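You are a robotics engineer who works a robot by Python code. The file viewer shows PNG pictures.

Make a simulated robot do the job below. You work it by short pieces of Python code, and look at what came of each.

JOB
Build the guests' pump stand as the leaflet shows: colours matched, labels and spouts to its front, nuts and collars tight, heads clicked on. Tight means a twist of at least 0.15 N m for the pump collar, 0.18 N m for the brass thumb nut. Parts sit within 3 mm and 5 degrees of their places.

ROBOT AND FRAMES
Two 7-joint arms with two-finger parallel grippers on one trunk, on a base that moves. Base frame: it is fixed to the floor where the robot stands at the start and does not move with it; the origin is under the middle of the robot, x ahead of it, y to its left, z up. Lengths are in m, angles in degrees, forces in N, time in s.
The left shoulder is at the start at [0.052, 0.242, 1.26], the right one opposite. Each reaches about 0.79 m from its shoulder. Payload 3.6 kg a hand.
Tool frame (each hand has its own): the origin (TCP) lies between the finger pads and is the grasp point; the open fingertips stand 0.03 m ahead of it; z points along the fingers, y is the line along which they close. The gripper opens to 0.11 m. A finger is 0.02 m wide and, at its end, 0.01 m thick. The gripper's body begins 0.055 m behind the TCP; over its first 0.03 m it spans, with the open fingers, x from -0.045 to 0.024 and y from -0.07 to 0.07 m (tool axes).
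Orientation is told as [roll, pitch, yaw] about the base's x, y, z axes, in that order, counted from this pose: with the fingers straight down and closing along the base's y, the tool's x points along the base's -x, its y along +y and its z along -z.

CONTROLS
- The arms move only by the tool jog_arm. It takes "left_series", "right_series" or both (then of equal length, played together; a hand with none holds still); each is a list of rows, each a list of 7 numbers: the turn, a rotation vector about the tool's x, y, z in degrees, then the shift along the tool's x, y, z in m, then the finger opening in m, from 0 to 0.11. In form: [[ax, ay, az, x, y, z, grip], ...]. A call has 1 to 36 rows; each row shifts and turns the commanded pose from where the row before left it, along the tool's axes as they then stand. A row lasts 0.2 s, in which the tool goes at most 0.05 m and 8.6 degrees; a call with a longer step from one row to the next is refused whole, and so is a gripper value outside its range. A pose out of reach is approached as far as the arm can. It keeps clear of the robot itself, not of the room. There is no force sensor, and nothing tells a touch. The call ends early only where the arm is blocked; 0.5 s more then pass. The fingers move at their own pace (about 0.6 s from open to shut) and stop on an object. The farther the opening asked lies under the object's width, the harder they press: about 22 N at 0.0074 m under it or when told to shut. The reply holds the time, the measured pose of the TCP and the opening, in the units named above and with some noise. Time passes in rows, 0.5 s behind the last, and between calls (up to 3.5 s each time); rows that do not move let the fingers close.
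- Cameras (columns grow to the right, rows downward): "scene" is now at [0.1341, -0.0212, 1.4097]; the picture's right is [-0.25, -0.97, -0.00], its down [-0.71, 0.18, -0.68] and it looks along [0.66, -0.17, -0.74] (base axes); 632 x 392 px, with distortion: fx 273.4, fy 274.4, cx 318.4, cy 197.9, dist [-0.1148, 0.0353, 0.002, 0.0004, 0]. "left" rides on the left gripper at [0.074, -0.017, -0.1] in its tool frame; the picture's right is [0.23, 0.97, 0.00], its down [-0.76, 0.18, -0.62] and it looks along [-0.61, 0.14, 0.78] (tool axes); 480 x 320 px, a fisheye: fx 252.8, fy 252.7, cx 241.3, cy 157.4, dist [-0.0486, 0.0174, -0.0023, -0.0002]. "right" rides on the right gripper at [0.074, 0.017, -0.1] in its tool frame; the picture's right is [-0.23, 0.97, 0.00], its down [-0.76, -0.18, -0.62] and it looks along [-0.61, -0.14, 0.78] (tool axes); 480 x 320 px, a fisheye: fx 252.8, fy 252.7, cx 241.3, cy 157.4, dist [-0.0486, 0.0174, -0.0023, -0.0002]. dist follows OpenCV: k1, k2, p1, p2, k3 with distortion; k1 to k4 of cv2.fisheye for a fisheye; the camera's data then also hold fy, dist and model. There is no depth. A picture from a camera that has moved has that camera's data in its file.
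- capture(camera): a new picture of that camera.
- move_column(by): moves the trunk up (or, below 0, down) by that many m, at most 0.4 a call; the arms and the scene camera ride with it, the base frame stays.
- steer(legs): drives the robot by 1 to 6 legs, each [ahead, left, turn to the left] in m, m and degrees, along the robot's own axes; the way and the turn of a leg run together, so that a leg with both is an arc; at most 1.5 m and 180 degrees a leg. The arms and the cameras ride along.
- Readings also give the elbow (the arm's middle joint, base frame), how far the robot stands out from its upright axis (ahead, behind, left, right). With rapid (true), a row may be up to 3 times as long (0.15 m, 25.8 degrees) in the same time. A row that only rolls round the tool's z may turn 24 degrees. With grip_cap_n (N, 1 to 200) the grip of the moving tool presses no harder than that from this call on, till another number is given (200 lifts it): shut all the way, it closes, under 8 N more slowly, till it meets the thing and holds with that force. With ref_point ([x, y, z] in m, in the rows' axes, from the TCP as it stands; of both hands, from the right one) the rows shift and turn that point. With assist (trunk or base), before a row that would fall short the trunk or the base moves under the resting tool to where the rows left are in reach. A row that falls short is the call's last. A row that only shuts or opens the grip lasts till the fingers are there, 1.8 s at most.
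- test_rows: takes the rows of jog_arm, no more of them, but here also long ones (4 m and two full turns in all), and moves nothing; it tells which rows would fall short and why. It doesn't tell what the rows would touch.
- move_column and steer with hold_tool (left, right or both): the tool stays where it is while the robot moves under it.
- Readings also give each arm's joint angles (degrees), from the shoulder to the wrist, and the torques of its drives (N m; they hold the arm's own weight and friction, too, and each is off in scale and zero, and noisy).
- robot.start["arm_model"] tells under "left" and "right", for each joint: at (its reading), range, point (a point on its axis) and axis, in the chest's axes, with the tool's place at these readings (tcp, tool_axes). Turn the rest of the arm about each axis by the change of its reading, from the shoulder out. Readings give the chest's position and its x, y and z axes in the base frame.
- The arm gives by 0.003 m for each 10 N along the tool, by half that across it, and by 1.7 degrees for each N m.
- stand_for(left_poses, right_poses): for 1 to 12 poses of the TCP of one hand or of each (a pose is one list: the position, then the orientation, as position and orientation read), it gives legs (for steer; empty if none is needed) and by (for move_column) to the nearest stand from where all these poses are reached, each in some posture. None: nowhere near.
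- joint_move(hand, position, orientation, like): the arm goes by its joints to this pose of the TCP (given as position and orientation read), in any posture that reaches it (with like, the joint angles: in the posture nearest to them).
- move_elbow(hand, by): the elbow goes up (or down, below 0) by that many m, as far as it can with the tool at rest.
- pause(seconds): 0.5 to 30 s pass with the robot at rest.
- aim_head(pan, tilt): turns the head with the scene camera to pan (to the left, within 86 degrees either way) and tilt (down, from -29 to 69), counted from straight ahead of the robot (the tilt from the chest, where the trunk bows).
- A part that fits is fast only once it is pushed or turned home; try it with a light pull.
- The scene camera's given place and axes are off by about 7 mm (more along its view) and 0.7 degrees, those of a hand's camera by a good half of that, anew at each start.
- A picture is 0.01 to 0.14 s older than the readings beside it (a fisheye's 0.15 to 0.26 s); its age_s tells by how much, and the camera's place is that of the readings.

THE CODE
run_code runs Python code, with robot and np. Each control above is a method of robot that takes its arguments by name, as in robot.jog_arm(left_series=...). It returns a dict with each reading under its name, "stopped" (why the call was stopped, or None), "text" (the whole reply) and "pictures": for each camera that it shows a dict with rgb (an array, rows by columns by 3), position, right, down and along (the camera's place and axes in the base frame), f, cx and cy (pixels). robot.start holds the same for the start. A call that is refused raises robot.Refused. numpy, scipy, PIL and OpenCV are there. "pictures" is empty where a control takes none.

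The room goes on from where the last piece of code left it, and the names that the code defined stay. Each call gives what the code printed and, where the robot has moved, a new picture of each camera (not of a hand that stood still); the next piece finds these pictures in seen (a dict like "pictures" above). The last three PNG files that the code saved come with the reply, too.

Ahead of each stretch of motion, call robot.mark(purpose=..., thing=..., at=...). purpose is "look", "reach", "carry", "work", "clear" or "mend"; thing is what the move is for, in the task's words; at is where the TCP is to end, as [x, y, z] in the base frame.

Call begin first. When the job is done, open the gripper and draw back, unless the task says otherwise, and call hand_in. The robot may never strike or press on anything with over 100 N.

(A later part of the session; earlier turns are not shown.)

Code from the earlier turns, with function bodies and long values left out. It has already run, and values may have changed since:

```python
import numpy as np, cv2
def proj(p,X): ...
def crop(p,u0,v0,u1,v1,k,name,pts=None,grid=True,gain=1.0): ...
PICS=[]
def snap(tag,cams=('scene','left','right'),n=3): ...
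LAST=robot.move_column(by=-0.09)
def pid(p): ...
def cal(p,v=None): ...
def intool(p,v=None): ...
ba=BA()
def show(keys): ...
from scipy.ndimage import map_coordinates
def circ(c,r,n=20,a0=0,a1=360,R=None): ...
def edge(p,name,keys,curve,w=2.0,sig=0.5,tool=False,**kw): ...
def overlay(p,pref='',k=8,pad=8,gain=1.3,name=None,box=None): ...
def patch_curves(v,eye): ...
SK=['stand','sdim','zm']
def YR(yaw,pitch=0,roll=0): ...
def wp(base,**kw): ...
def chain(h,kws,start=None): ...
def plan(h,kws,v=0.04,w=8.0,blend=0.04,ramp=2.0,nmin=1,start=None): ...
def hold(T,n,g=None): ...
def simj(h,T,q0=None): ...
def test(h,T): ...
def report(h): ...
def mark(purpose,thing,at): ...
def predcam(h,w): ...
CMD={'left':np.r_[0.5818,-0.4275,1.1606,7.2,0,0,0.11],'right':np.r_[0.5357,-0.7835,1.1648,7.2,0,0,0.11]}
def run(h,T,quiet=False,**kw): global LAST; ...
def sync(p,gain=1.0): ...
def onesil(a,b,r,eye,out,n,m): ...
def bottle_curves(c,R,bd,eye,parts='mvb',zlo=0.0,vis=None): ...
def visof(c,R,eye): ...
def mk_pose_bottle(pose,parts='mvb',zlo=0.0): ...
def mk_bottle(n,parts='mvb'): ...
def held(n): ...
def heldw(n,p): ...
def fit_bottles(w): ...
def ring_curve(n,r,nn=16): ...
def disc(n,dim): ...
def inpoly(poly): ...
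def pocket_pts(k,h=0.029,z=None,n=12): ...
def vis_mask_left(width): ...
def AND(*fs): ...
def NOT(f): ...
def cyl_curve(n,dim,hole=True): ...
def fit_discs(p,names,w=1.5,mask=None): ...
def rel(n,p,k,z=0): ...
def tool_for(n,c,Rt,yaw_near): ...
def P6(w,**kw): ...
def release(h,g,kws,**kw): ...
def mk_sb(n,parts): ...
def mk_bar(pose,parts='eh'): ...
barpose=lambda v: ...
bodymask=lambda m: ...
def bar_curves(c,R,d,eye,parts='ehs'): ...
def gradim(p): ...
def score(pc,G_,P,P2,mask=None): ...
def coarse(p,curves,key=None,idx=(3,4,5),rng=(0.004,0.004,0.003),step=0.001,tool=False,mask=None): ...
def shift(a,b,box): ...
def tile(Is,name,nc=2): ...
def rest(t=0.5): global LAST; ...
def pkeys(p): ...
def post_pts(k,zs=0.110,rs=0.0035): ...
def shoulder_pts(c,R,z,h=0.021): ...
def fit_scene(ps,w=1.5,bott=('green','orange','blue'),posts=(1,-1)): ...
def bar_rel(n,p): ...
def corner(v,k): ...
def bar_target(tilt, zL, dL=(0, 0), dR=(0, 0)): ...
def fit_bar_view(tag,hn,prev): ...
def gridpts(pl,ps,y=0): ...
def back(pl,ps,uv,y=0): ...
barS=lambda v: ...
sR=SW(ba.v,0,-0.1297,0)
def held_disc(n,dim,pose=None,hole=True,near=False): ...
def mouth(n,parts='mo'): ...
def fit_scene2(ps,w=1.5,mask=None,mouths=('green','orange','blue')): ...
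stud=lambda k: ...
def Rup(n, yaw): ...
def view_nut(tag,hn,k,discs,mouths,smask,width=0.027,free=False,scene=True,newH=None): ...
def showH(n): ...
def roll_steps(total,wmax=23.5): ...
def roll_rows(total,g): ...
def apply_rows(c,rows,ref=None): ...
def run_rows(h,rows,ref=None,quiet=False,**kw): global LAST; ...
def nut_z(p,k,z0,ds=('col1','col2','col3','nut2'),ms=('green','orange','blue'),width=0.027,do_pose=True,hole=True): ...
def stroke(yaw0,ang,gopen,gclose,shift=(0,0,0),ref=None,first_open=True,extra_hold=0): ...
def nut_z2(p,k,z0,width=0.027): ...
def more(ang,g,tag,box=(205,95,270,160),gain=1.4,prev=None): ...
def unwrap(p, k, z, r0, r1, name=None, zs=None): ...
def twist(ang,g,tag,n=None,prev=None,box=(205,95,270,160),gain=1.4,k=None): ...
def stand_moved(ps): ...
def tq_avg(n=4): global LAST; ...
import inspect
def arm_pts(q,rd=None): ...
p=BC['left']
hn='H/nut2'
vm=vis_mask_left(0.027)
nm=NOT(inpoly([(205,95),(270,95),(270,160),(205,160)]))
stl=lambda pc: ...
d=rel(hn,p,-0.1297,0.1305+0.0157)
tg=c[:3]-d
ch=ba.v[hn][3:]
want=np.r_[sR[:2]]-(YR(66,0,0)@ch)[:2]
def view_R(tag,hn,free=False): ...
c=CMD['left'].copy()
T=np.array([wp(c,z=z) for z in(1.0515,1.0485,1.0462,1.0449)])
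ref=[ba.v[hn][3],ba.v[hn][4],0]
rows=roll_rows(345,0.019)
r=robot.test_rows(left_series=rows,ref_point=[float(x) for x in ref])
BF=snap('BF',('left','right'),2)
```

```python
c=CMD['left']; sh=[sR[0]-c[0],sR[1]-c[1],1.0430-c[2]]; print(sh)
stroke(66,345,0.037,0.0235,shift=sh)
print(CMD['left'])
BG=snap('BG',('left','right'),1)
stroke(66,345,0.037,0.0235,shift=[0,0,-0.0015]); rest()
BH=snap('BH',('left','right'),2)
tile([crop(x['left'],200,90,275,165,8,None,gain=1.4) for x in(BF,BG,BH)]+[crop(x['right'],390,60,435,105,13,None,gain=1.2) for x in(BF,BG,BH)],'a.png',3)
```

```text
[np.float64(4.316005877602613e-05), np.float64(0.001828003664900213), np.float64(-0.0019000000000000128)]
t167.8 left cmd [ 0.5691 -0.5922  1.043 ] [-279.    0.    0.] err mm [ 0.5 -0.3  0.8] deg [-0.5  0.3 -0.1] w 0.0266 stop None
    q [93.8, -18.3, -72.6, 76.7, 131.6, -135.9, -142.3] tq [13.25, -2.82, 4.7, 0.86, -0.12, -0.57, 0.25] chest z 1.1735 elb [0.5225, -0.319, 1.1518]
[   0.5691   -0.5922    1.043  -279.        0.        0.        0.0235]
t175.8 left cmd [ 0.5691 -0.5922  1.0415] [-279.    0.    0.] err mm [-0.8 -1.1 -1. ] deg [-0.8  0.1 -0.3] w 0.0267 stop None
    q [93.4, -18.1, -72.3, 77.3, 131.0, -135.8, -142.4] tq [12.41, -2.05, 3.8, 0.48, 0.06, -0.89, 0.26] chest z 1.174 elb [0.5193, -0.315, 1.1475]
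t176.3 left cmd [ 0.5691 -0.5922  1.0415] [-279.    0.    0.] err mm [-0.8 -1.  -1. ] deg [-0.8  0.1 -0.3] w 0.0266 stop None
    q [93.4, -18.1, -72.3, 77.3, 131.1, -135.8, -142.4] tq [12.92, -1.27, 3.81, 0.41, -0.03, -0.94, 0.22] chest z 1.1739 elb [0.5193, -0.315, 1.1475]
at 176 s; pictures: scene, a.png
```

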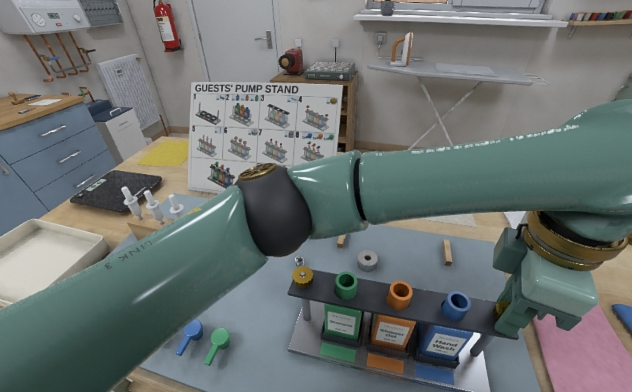

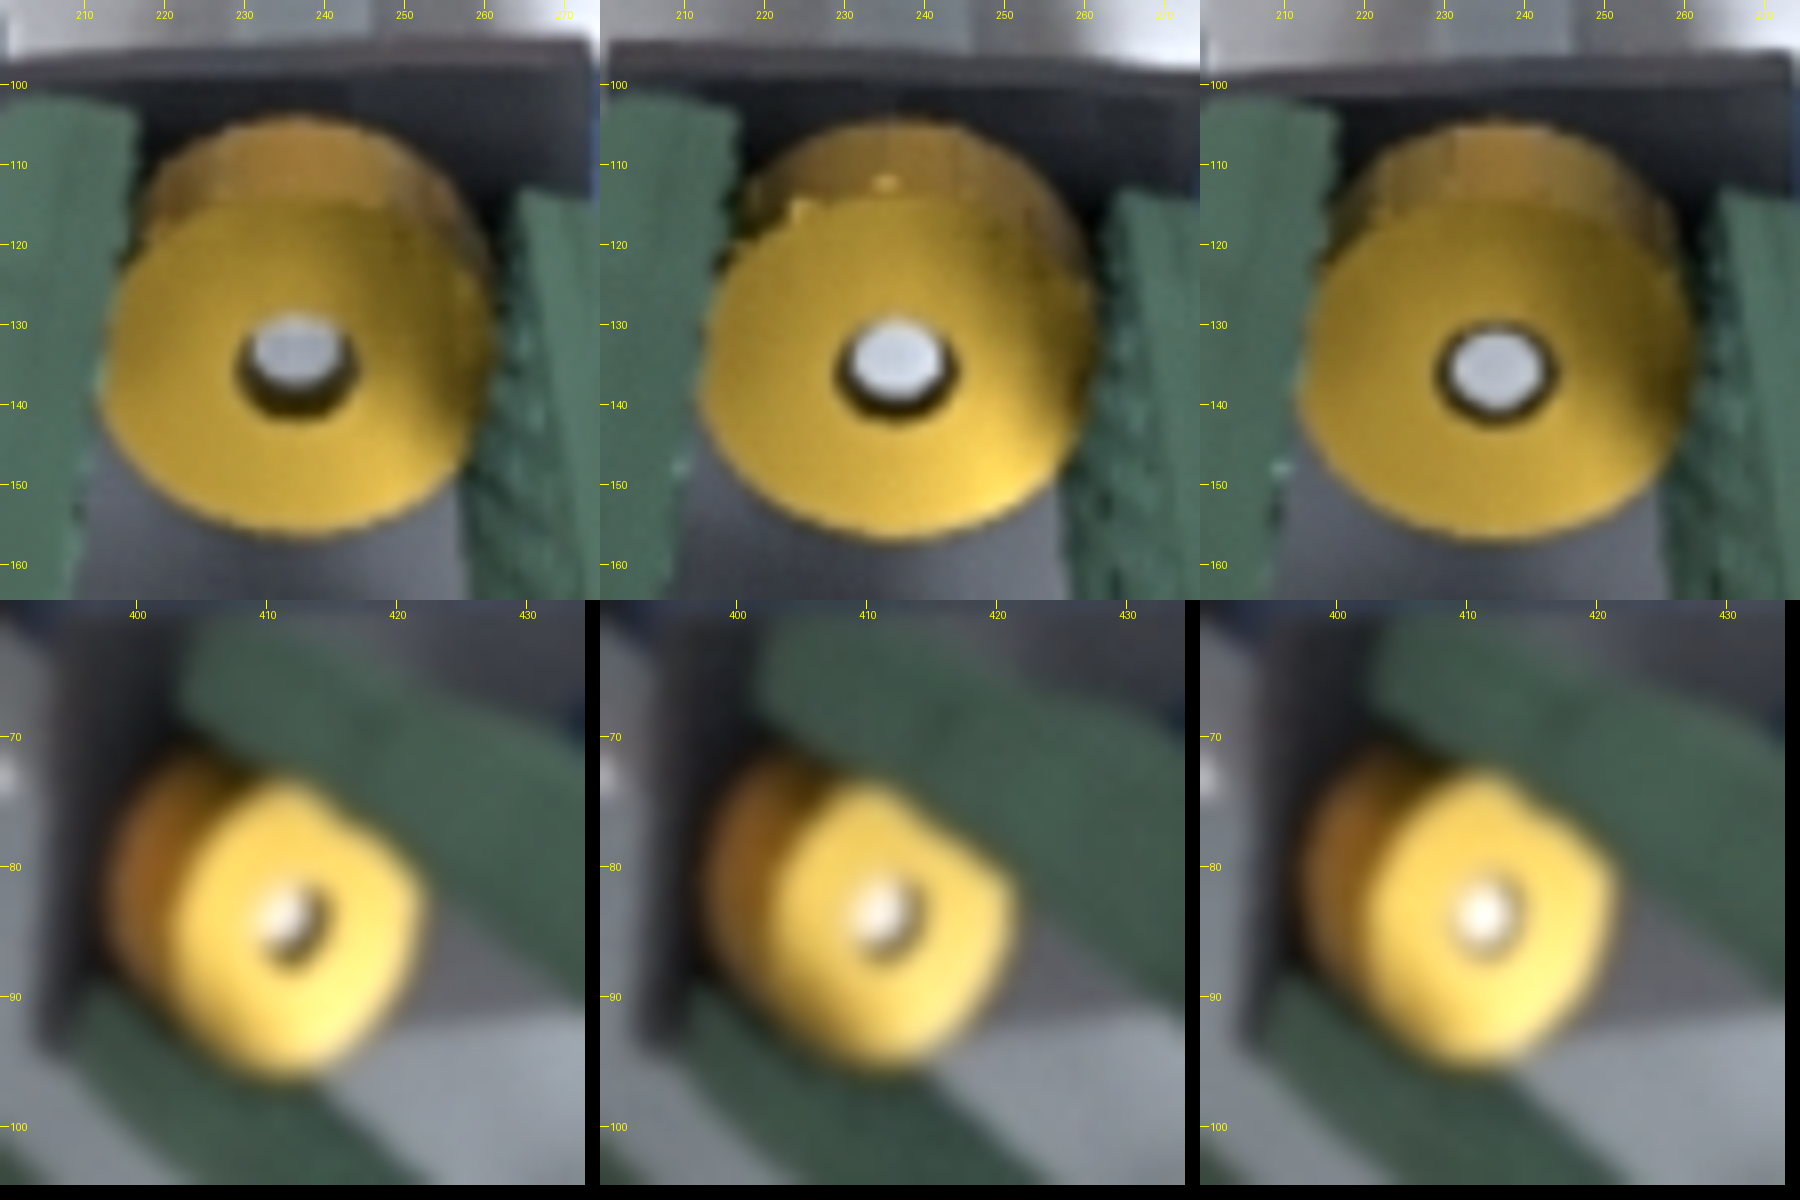

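```python
stroke(66,345,0.037,0.0235,shift=[0,0.0006,-0.0008]); rest()
BI=snap('BI',('left','right'),2)
tile([crop(x['left'],200,90,275,165,8,None,gain=1.4) for x in(BH,BI)]+[crop(PICS[[q_['tag']+q_['cam'] for q_ in PICS].index('R1left')],200,90,275,165,8,None,gain=1.4)]+[crop(x['right'],390,60,435,105,13,None,gain=1.2) for x in(BH,BI)],'a.png',3)
```

```text
t184.5 left cmd [ 0.5691 -0.5916  1.0407] [-279.    0.    0.] err mm [-0.6 -2.5  0.5] deg [-0.4  0.2 -0. ] w 0.0266 stop None
    q [93.4, -18.5, -72.5, 76.8, 131.4, -136.3, -141.8] tq [12.54, -2.21, 4.3, 0.43, -0.23, -0.76, 0.2] chest z 1.1742 elb [0.5219, -0.3177, 1.1508]
t185.0 left cmd [ 0.5691 -0.5916  1.0407] [-279.    0.    0.] err mm [-0.6 -2.4  0.5] deg [-0.4  0.2 -0. ] w 0.0266 stop None
    q [93.4, -18.5, -72.5, 76.8, 131.3, -136.3, -141.9] tq [12.88, -1.94, 3.73, 0.38, -0.11, -0.65, 0.2] chest z 1.1745 elb [0.5219, -0.3177, 1.1508]
at 185 s; pictures: scene, a.png
```

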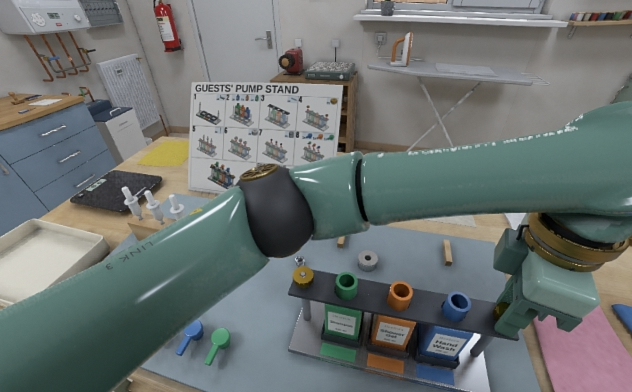

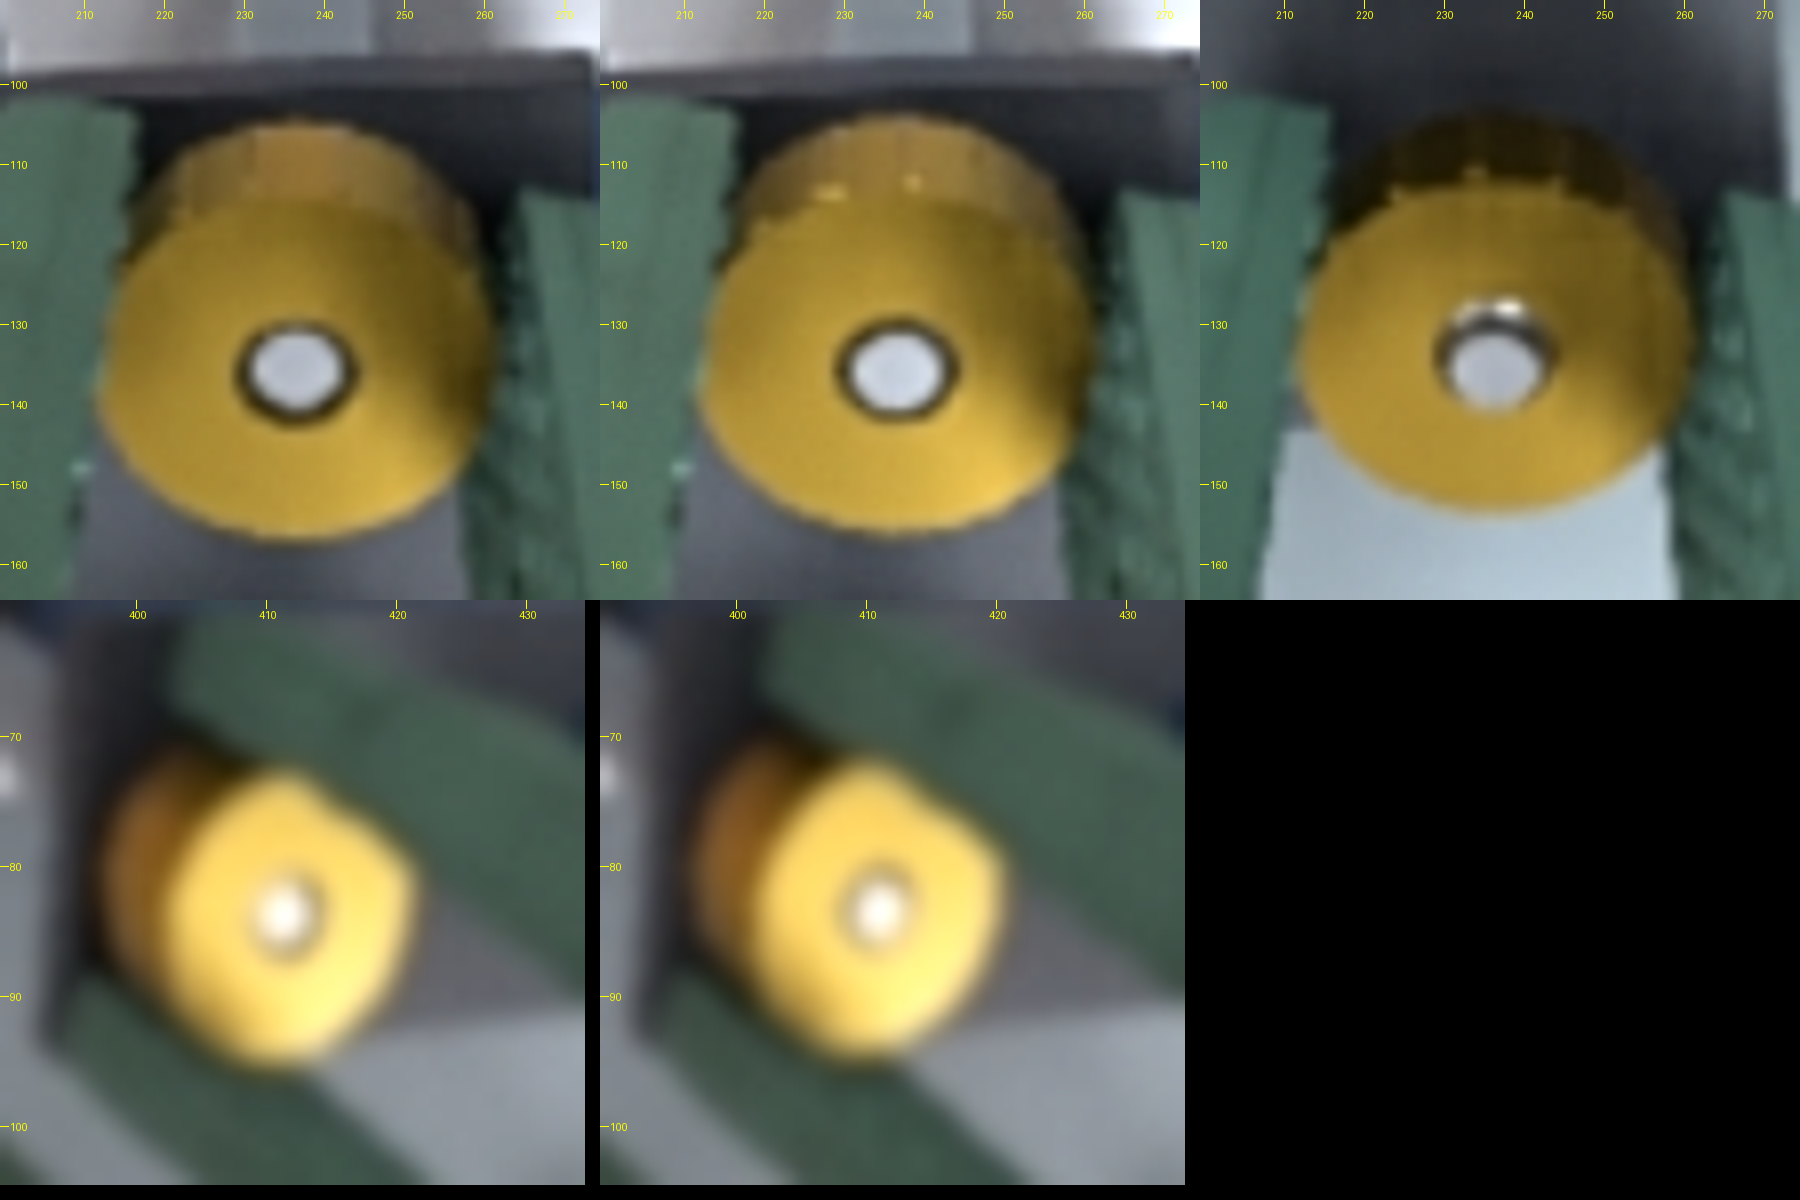

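```python
def protr(p,zt0=0.017,show_=False):
    pk='PR/'+p['tag']
    ba.add(pk,[0,0,zt0,0.0,0.0033],np.array([0.003,0.002,0.004,0.005,0.0003]),reset=True)
    nutc=lambda v,eye:circ(v[pk][:3],0.014,28,R=np.eye(3))
    stc=lambda v,eye:circ(v[pk][:3]-[0,0,v[pk][3]],v[pk][4],14,R=np.eye(3))
    coarse(p,[nutc],key=pk,idx=(0,1,2),rng=(0.003,0.001,0.003),step=0.0005,tool=True)
    # bright-disc centroid
    pc=intool(p); best=None
    g=p['rgb'].astype(float).min(2)
    for dz in np.arange(-0.005,0.0041,0.0001):
        uv=proj(pc,circ(ba.v[pk][:3]-[0,0,dz],0.0026,16,R=np.eye(3))[0]); uv2=proj(pc,circ(ba.v[pk][:3]-[0,0,dz],0.0039,16,R=np.eye(3))[0])
        s_=map_coordinates(g,[uv[:,1],uv[:,0]],order=1).mean()-map_coordinates(g,[uv2[:,1],uv2[:,0]],order=1).mean()
        if best is None or s_>best[0]: best=(s_,dz)
    for w in(1.5,1.1):
        edge(p,'prn',[pk],nutc,w,tool=True); ba.solve(3,free=[pk])
    best=None
    for dz in np.arange(-0.005,0.0041,0.0001):
        uv=proj(pc,circ(ba.v[pk][:3]-[0,0,dz],0.0026,16,R=np.eye(3))[0]); uv2=proj(pc,circ(ba.v[pk][:3]-[0,0,dz],0.0039,16,R=np.eye(3))[0])
        s_=map_coordinates(g,[uv[:,1],uv[:,0]],order=1).mean()-map_coordinates(g,[uv2[:,1],uv2[:,0]],order=1).mean()
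        if best is None or s_>best[0]: best=(s_,dz)
    return (ba.v[pk][:3]*1000).round(1),round(best[1]*1000,1),round(best[0])
import io,contextlib
for q_ in PICS:
    if q_['cam']=='left' and q_['tag'] in('AG','AH','AI','AJ','AK','AL','AM','AN','AO','AP','AQ','AR','AS','R0','R1','BF','BG','BH','BI'):
        with contextlib.redirect_stdout(io.StringIO()): r=protr(q_)
        print(q_['tag'],q_['rd']['time'],q_['rd']['left_orientation'][2],q_['rd']['left_position'][2],q_['rd']['left_gripper_width'],r)
```

```text
AG 91.2 115.3 1.0432 0.0268 (array([ 1.1, -0. , 14.8]), np.float64(-2.6), 106)
AH 95.0 17.3 1.0413 0.0378 (array([-0.8, -0.1, 15. ]), np.float64(-2.2), 73)
AI 99.8 152.7 1.043 0.0268 (array([-1.8,  0.3, 17.2]), np.float64(-1.3), 85)
AJ 107.2 80.5 1.0422 0.0269 (array([-0.4, -0. , 18.1]), np.float64(0.0), 116)
AK 115.2 80.7 1.0423 0.0271 (array([-0.8,  0.1, 19. ]), np.float64(0.8), 103)
AL 122.1 -134.4 1.0415 0.0271 (array([-1.2,  0.1, 18.8]), np.float64(1.2), 100)
AM 123.5 -179.3 1.0422 0.027 (array([-1.5,  0.1, 19.7]), np.float64(-2.7), 36)
AN 125.2 124.6 1.0423 0.027 (array([-0.5,  0. , 18.5]), np.float64(1.3), 107)
AO 126.8 68.9 1.0418 0.0273 (array([ 1.3,  0.1, 19.1]), np.float64(2.2), 48)
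AP 129.6 -179.2 1.0407 0.0374 (array([ 2. , -0.8, 14.8]), np.float64(-1.7), 42)
AQ 132.0 147.0 1.0401 0.0267 (array([ 0.1,  0.1, 18.9]), np.float64(2.2), 81)
AR 133.3 130.2 1.0405 0.0274 (array([ 0.4, -0. , 18. ]), np.float64(1.8), 118)
AS 134.6 109.4 1.043 0.0267 (array([ 1. , -0. , 18.5]), np.float64(2.0), 96)
R0 136.6 109.1 1.043 0.0267 (array([ 0.9, -0. , 18.6]), np.float64(2.0), 95)
R1 137.7 75.2 1.0419 0.0272 (array([-1.9,  0.1, 20.4]), np.float64(2.1), 66)
BF 159.8 81.0 1.044 0.0265 (array([-1.3,  0.2, 17.2]), np.float64(-3.1), 63)
BG 167.8 80.9 1.0438 0.0266 (array([-0.9,  0.2, 16.4]), np.float64(-1.9), 91)
BH 176.3 80.7 1.0405 0.0266 (array([-1. ,  0.1, 16.3]), np.float64(-0.9), 87)
BI 185.0 81.0 1.0412 0.0266 (array([-0.8,  0.1, 16.7]), np.float64(0.1), 96)
at 185 s; pictures: none, as the robot has not moved
```

```python
stroke(66,345,0.037,0.020,shift=[0,-0.0010,-0.0005]); rest()
BJ=snap('BJ',('left','right'),3)
print(protr(BJ['left']))
tile([crop(x['left'],200,90,275,165,8,None,gain=1.4) for x in(BI,BJ)]+[crop(x['right'],390,60,435,105,13,None,gain=1.2) for x in(BI,BJ)],'a.png',2)
```

```text
t193.2 left cmd [ 0.5691 -0.5926  1.0402] [-279.    0.    0.] err mm [ 0.1  0.1 -0.3] deg [-0.4  0.2  0.2] w 0.0266 stop None
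    q [93.3, -18.4, -72.5, 76.9, 131.2, -136.4, -141.6] tq [13.55, -2.43, 4.95, 0.76, -0.28, -0.58, -0.02] chest z 1.174 elb [0.5188, -0.3163, 1.1487]
t193.8 left cmd [ 0.5691 -0.5926  1.0402] [-279.    0.    0.] err mm [ 0.2  0.1 -0.3] deg [-0.6  0.2  0.1] w 0.0265 stop None
    q [93.2, -18.4, -72.4, 76.9, 131.2, -136.4, -141.8] tq [13.36, -3.12, 5.28, 1.25, -0.5, -0.51, 0.05] chest z 1.1741 elb [0.5188, -0.3163, 1.1487]
coarse PR/BJ [-0.5  0.   0. ]
(array([-0.4,  0.2, 16.9]), np.float64(1.0), 79)
at 194 s; pictures: scene, a.png
```

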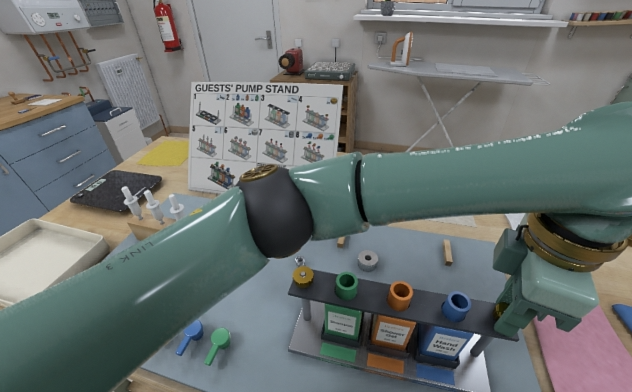

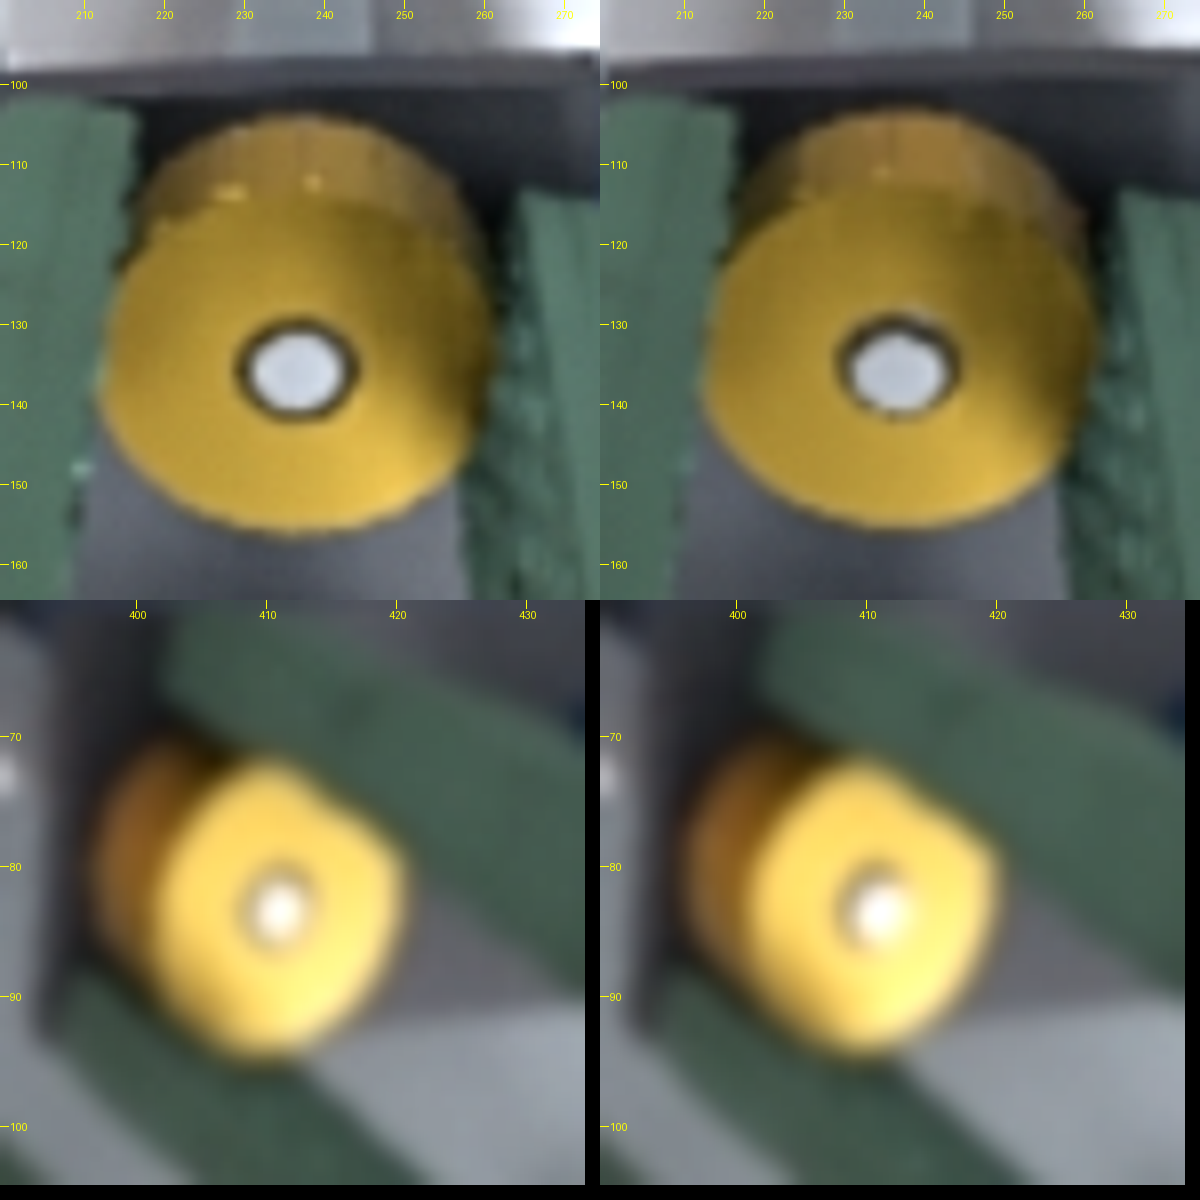

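```python
def nutR(pr):
    pkeys(pr); key='Z/'+pr['tag']+'r'
    ba.add(key,[0,0,1.0235],np.array([0.0002,0.0002,0.004]),reset=True)
    ba.v['n/'+pid(pr)][:]=0
    cv_=lambda v,eye:circ(np.r_[sR[:2]+v[key][:2],v[key][2]],0.014,36)
    rm2=AND(NOT(inpoly([(394,95),(396,86),(394,70),(400,58),(423,60),(480,90),(480,200),(330,200),(330,70),(360,70),(388,100),(394,104)])),inpoly([(340,5),(478,5),(478,130),(340,130)]))
    coarse(pr,[mk_bar(barS,'e'),patch_curves],rng=(0.002,0.002,0.002),mask=rm2)
    rn2=NOT(inpoly([(409,69),(428,76),(422,84),(410,74)]))
    coarse(pr,[cv_],key=key,idx=(2,),rng=(0.005,),step=0.0005,mask=rn2)
    for w in(1.8,1.2):
        edge(pr,'bar',['barS','pdim'],mk_bar(barS,'e'),w,mask=rm2)
        edge(pr,'patch',SK+['patch'],patch_curves,w,mask=rm2,chroma=True)
        edge(pr,'wn',[key],cv_,w,mask=rn2)
        ba.solve(3,free=['n/'+pid(pr),key])
    return ba.v[key].round(5)
for x in(BF,BG,BH,BI,BJ):
    with contextlib.redirect_stdout(io.StringIO()): r=nutR(x['right'])
    print(x['right']['tag'],r)
# pure image shift of the nut's bright left rim
def rim(pr):
    g=pr['rgb'].astype(float)[...,1]; out=[]
    for v_ in np.arange(80,88):
        pf=g[v_,396:409]; lo=pf[:3].min(); hi=pf.max(); th=(np.median(pf[:3])+hi)/2
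        i=np.argmax(pf>th); out.append(396+i-1+(th-pf[i-1])/(pf[i]-pf[i-1]))
    return np.mean(out)
print([round(rim(x['right']),2) for x in(BF,BG,BH,BI,BJ)])
pr=BJ['right']; print(proj(cal(pr),np.array([np.r_[sR[:2],1.022],np.r_[sR[:2],1.023]])))
tile([overlay(pr,'',14,box=(380,50,445,110),gain=1.5)],'a.png',1)
```

```text
BF [ 0.     -0.      1.0266]
BG [-0.      0.      1.0251]
BH [-0.    -0.     1.024]
BI [ 0.     -0.      1.0231]
BJ [-0.     -0.      1.0227]
[np.float64(403.0), np.float64(402.73), np.float64(402.39), np.float64(401.78), np.float64(401.33)]
[[410.2587  82.7312]
 [410.7012  83.0862]]
at 194 s; pictures: a.png
```

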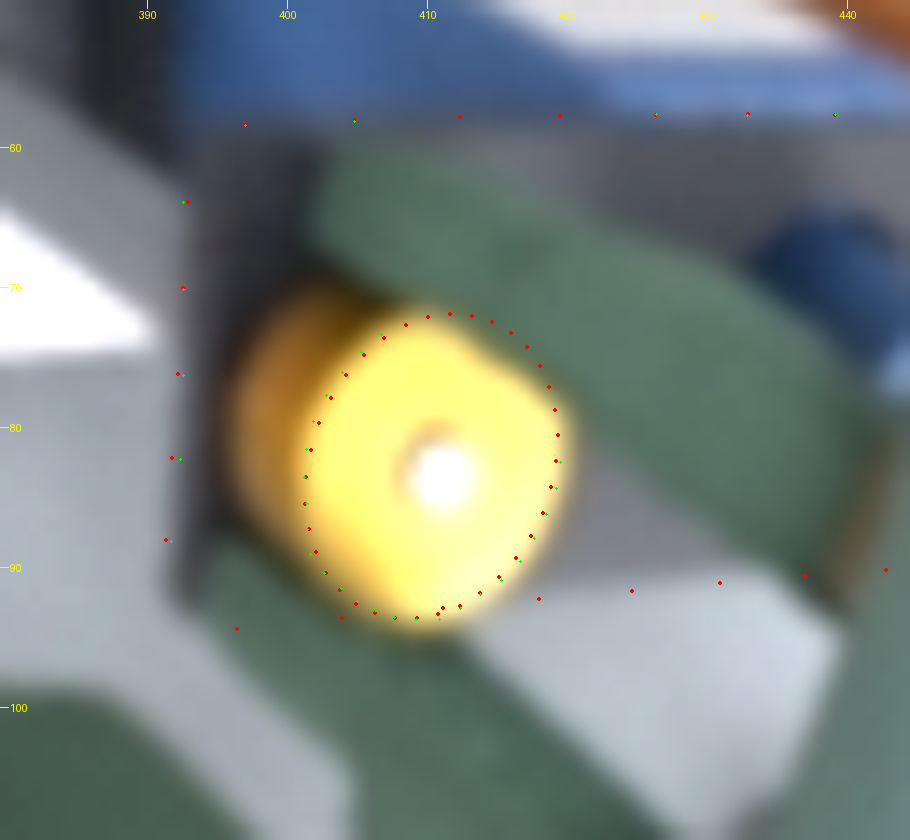

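```python
rows=[[0,0,0,0,0,0,0.0]]+[[0,0,11,0,0,0,0.0]]
run_rows('left',rows)
tq=LAST['left_joint torques']; rest()
BK_=snap('BK',('scene','left','right'),3)
print(protr(BK_['left']))
tile([crop(x['left'],205,95,270,160,14,None,gain=1.5) for x in(BJ,BK_)],'a.png',2)
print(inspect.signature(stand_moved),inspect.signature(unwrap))
```

```text
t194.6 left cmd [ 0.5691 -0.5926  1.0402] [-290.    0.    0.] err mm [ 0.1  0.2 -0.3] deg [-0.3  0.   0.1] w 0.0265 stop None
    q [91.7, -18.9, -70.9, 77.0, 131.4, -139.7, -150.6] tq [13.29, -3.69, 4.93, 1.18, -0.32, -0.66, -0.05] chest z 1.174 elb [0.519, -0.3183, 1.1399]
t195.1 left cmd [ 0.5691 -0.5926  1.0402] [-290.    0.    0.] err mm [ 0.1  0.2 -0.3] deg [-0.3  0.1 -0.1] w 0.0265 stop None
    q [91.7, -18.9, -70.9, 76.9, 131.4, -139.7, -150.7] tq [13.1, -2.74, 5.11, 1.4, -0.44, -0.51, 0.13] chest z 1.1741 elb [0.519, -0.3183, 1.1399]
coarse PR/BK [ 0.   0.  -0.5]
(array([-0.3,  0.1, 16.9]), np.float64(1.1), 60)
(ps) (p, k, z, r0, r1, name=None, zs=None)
at 195 s; pictures: scene, left, a.png
```

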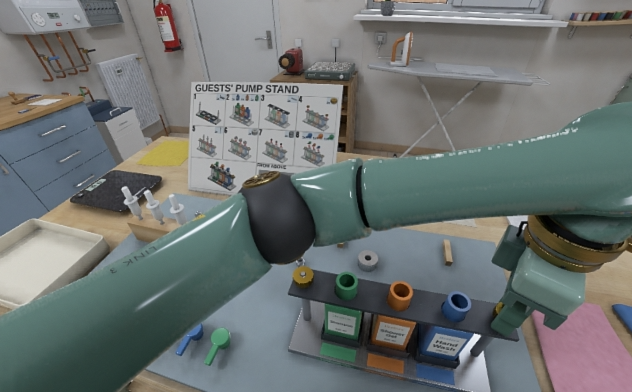

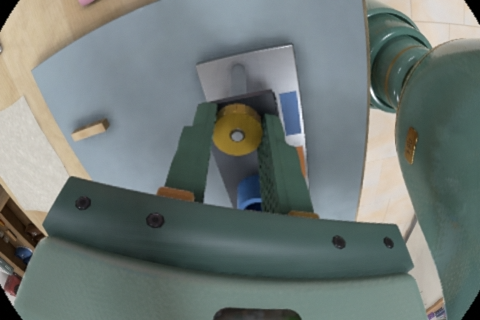

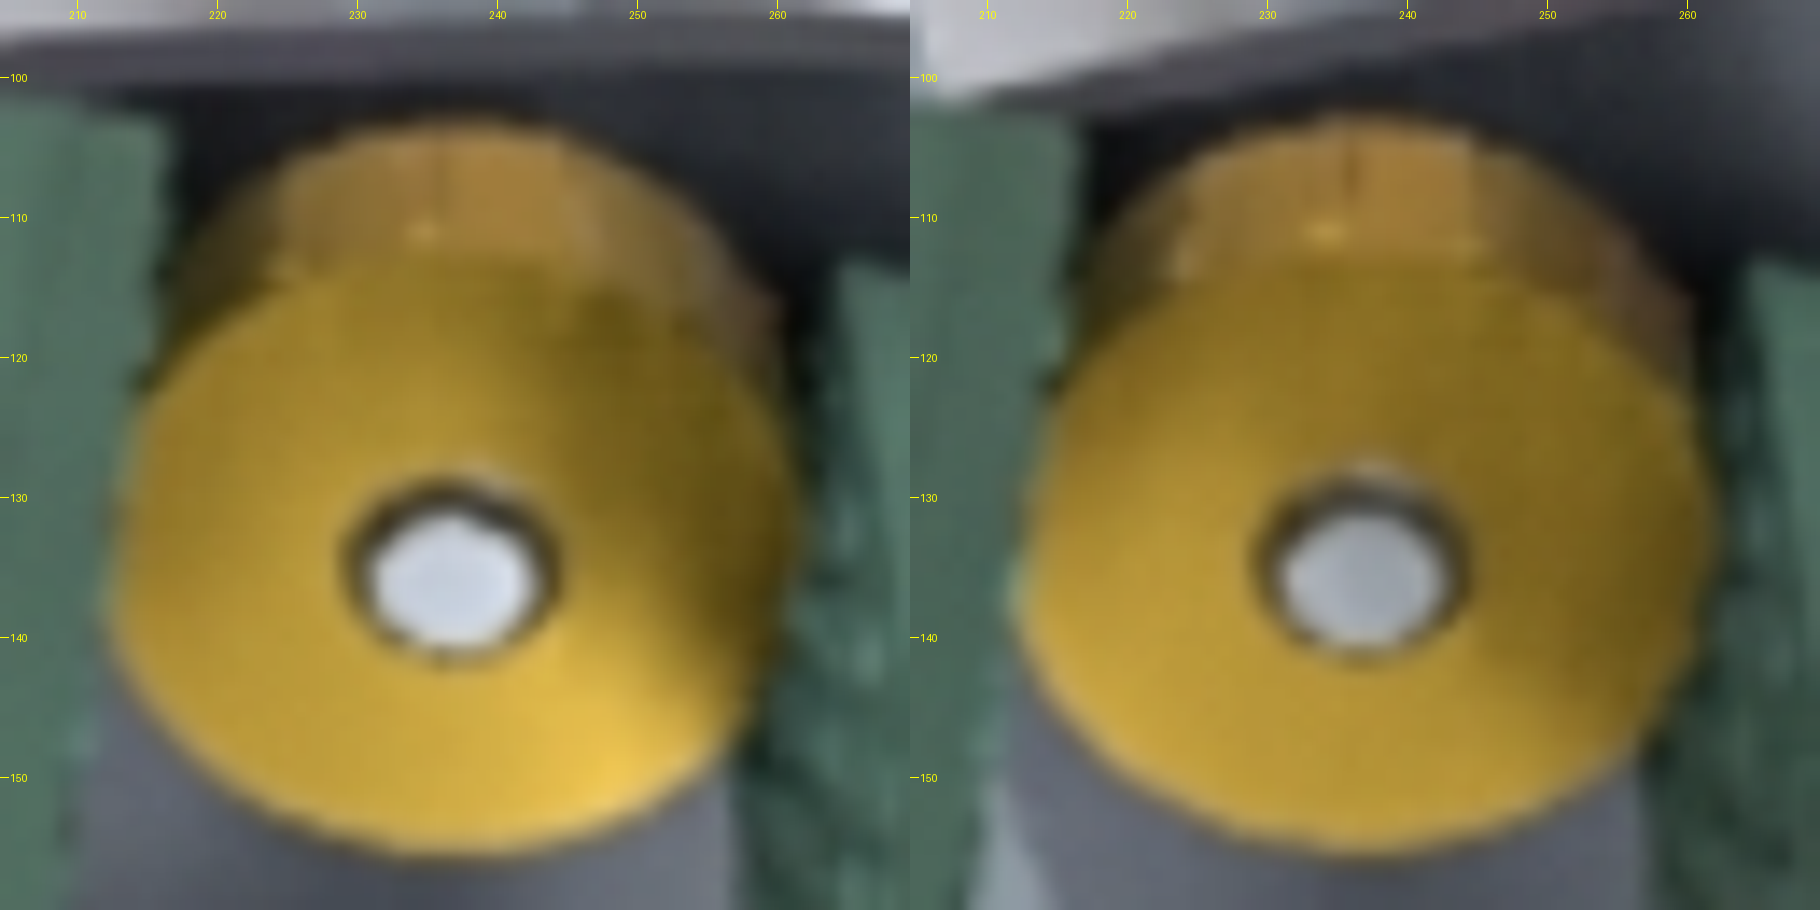

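```python
rows=[[0,0,17,0,0,0,0.0]]
r=robot.test_rows(left_series=rows); print(r['text'] if isinstance(r,dict) else r)
run_rows('left',rows); rest()
BL=snap('BL',('scene','left','right'),3)
print(protr(BL['left']))
tile([crop(x['left'],205,95,270,160,14,None,gain=1.5) for x in(BK_,BL)],'a.png',2)
print(stand_moved(BL['scene']))
```

```text
every row is in reach
t195.7 left cmd [ 0.5691 -0.5926  1.0402] [-307.    0.    0.] err mm [ 1.6  2.7 -0.6] deg [-0.2  0.2 -0. ] w 0.0272 stop None
    q [89.4, -19.7, -68.4, 76.9, 132.3, -145.0, -164.6] tq [12.79, -6.26, 4.72, 2.09, 0.27, 0.21, 0.05] chest z 1.1735 elb [0.5149, -0.3214, 1.1327]
t196.2 left cmd [ 0.5691 -0.5926  1.0402] [-307.    0.    0.] err mm [ 1.6  2.6 -0.6] deg [-0.2  0.   0. ] w 0.0271 stop None
    q [89.4, -19.7, -68.5, 76.8, 132.3, -145.1, -164.6] tq [12.43, -6.35, 4.54, 2.54, 0.37, 0.48, 0.21] chest z 1.1735 elb [0.5149, -0.3214, 1.1327]
coarse PR/BL [1.5 0.  0.5]
(array([ 1.9,  0.1, 16.8]), np.float64(1.2), 77)
Traceback (most recent call last):
  File "code110", line 7, in <module>
    print(stand_moved(BL['scene']))
          ~~~~~~~~~~~^^^^^^^^^^^^^
  File "code84", line 11, in stand_moved
    ref_=Y2['scene']; print('scene shift px: base right',shift(ref_['rgb'],ps['rgb'],(400,350,490,390)),'base left',shift(ref_['rgb'],ps['rgb'],(285,335,365,372)),'mat ref',shift(ref_['rgb'],ps['rgb'],(140,300,240,370)))
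                                                                                                                                                                             ~~~~~^^^^^^^^^^^^^^^^^^^^^^^^^^^^^^^^^^^^^^^^^
  File "code44", line 5, in shift
    cv2.findTransformECC(A,B_,Wm,cv2.MOTION_TRANSLATION,(3,50,1e-5),None,3); return Wm[:,2].round(2)
    ~~~~~~~~~~~~~~~~~~~~^^^^^^^^^^^^^^^^^^^^^^^^^^^^^^^^^^^^^^^^^^^^^^^^^^^
cv2.error: OpenCV(4.12.0) /io/opencv/modules/video/src/ecc.cpp:589: error: (-7:Iterations do not converge) The algorithm stopped before its convergence. The correlation is going to be minimized. Images may be uncorrelated or non-overlapped in function 'findTransformECC'
at 196 s; pictures: scene, left, a.png
```

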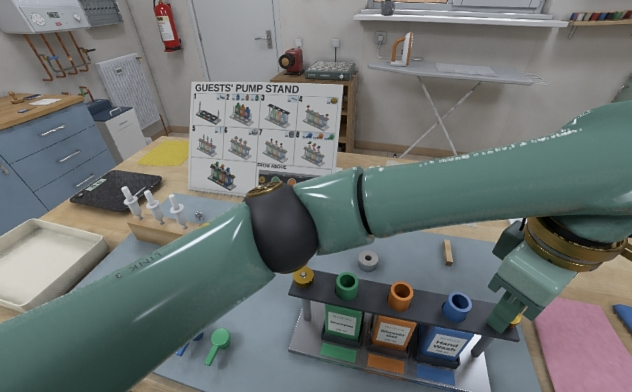

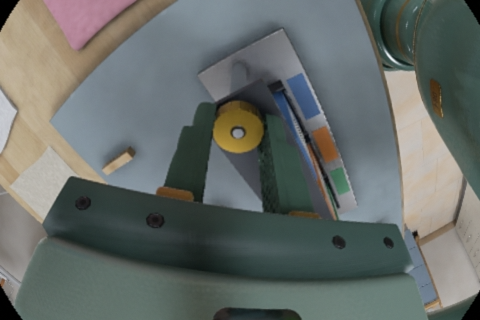

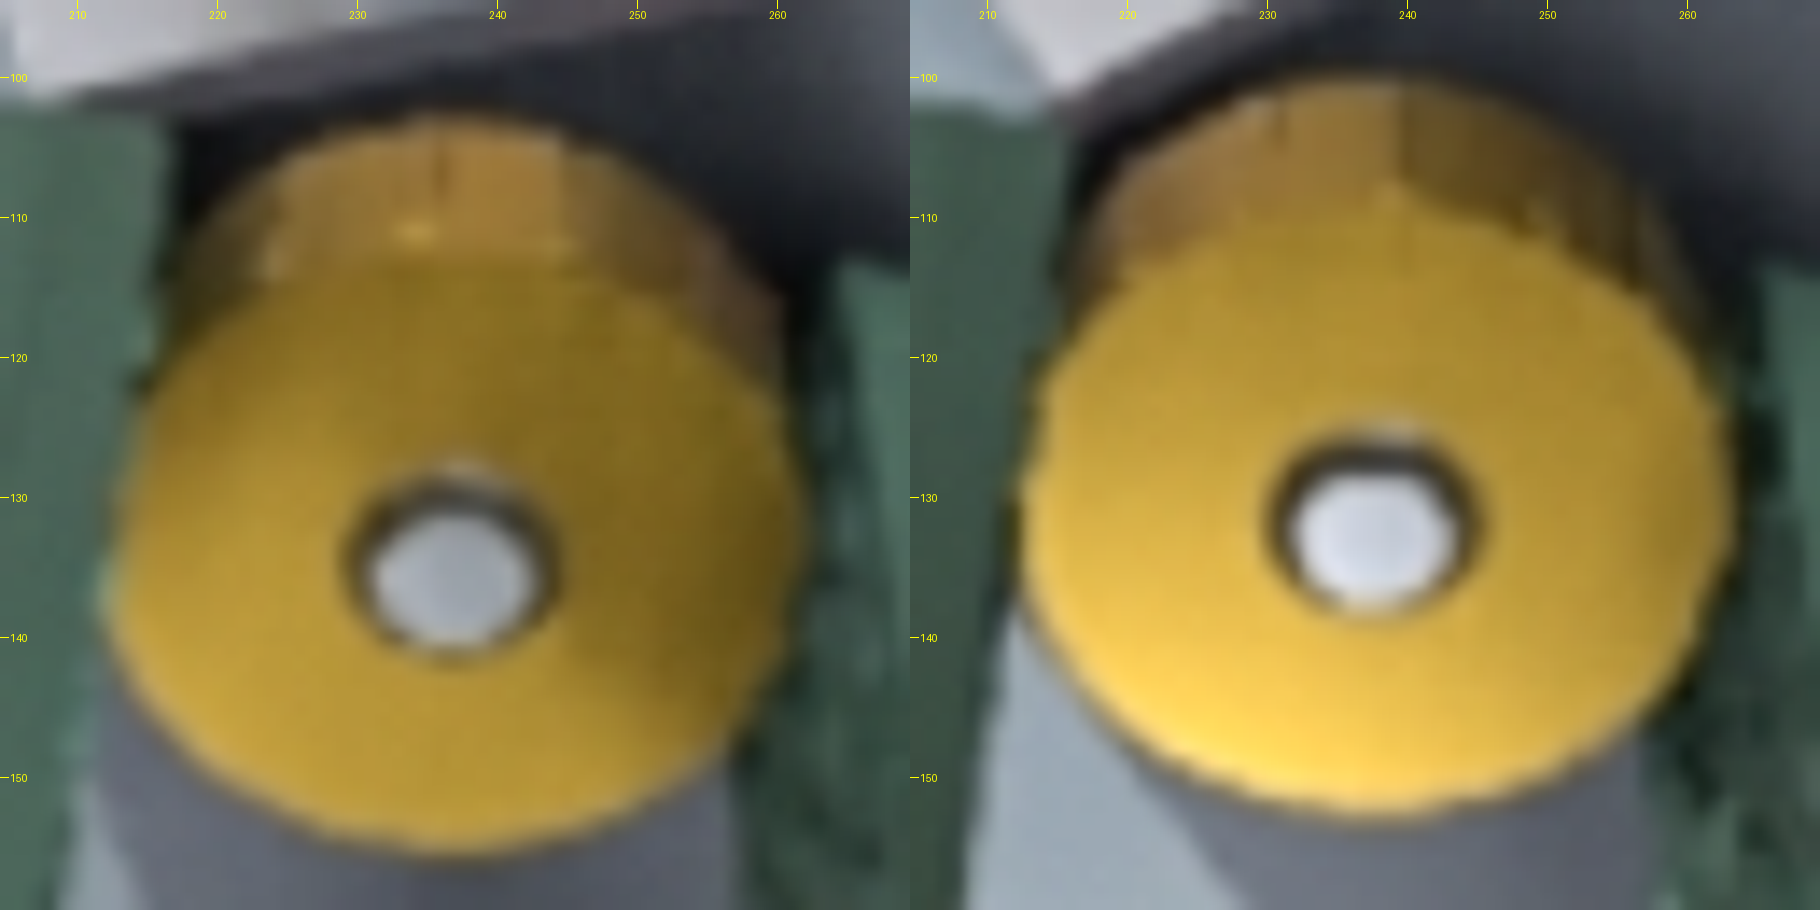

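```python
print(ba.v['barS'],[ba.v[k] for k in('p1','p2','p3')])
lst=[]
for q_ in PICS:
    try:
        pc=cal(q_) if ('n/'+pid(q_)) in ba.v else None
    except Exception as e: pc=None
    if pc is None:
        try: pkeys(q_); pc=cal(q_)
        except Exception as e: continue
    c=ba.v['p2']-[0,0,0.03]
    d=c-pc['position']
    if d@pc['along']<0.02: continue
    uv=proj(pc,c)[0]; H_,W_2=q_['rgb'].shape[:2]
    if 0<uv[0]<W_2 and 0<uv[1]<H_: lst.append((q_['tag'],q_['cam'],uv.round(0).tolist(),round(np.linalg.norm(d),2)))
print([l for l in lst if l[1]!='scene']); print([l for l in lst if l[1]=='scene'][:12])
```

```text
[ 0.556  -0.4626  1.0062 -0.001   0.0096  0.0975] [array([0.598 , 0.0843, 1.0321]), array([0.6051, 0.0243, 1.0321]), array([ 0.6114, -0.0353,  1.0319])]
[('start', 'left', [228.0, 155.0], np.float64(0.44)), ('start', 'right', [435.0, 148.0], np.float64(0.61)), ('B', 'left', [430.0, 149.0], np.float64(0.6)), ('C', 'left', [451.0, 175.0], np.float64(0.55)), ('E', 'left', [473.0, 34.0], np.float64(0.24)), ('F', 'left', [453.0, 11.0], np.float64(0.21)), ('P', 'left', [87.0, 226.0], np.float64(0.34)), ('Z', 'left', [435.0, 305.0], np.float64(0.46)), ('AA', 'left', [438.0, 318.0], np.float64(0.45)), ('AB', 'left', [318.0, 284.0], np.float64(0.47)), ('AC', 'left', [318.0, 288.0], np.float64(0.46)), ('AD', 'left', [318.0, 289.0], np.float64(0.46)), ('AE', 'left', [319.0, 292.0], np.float64(0.46)), ('AF', 'left', [319.0, 295.0], np.float64(0.46)), ('AG', 'left', [71.0, 260.0], np.float64(0.44)), ('AH', 'left', [414.0, 256.0], np.float64(0.44)), ('AJ', 'left', [175.0, 300.0], np.float64(0.46)), ('AK', 'left', [171.0, 300.0], np.float64(0.46)), ('AN', 'left', [41.0, 241.0], np.float64(0.43)), ('AO', 'left', [234.0, 306.0], np.float64(0.46)), ('AR', 'left', [25.0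, 227.0], np.float64(0.43)), ('AS', 'left', [91.0, 270.0], np.float64(0.45)), ('R0', 'left', [92.0, 270.0], np.float64(0.45)), ('R1', 'left', [211.0, 304.0], np.float64(0.46))]
[('start', 'scene', [245.0, 173.0], np.float64(0.63)), ('B', 'scene', [177.0, 225.0], np.float64(0.69)), ('C', 'scene', [153.0, 203.0], np.float64(0.62)), ('D', 'scene', [152.0, 203.0], np.float64(0.62)), ('E', 'scene', [152.0, 203.0], np.float64(0.62)), ('F', 'scene', [152.0, 203.0], np.float64(0.62)), ('G', 'scene', [152.0, 203.0], np.float64(0.62)), ('H', 'scene', [152.0, 203.0], np.float64(0.62)), ('I', 'scene', [152.0, 203.0], np.float64(0.62)), ('K', 'scene', [153.0, 204.0], np.float64(0.63)), ('M', 'scene', [153.0, 204.0], np.float64(0.63)), ('N', 'scene', [153.0, 204.0], np.float64(0.63))]
at 196 s; pictures: none, as the robot has not moved
```

```python
def gp(tag,cam): return [q_ for q_ in PICS if q_['tag']==tag and q_['cam']==cam][-1]
tile([crop(gp('start','scene'),205,140,290,215,11,None,gain=1.1),crop(gp('BC','scene'),120,180,235,262,8,None,gain=1.1),crop(gp('start','left'),170,100,290,200,8,None,gain=1.2),crop(gp('F','left'),380,0,480,90,9,None,gain=1.2)],'a.png',2)
tile([crop(gp('E','left'),380,0,480,100,9,None,gain=1.2),crop(gp('R0','scene'),120,180,235,262,8,None,gain=1.1),crop(gp('B','left'),380,100,480,200,9,None,gain=1.2),crop(gp('C','left'),400,125,480,225,9,None,gain=1.2)],'b.png',2)
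```

```text
at 196 s; pictures: a.png, b.png
```

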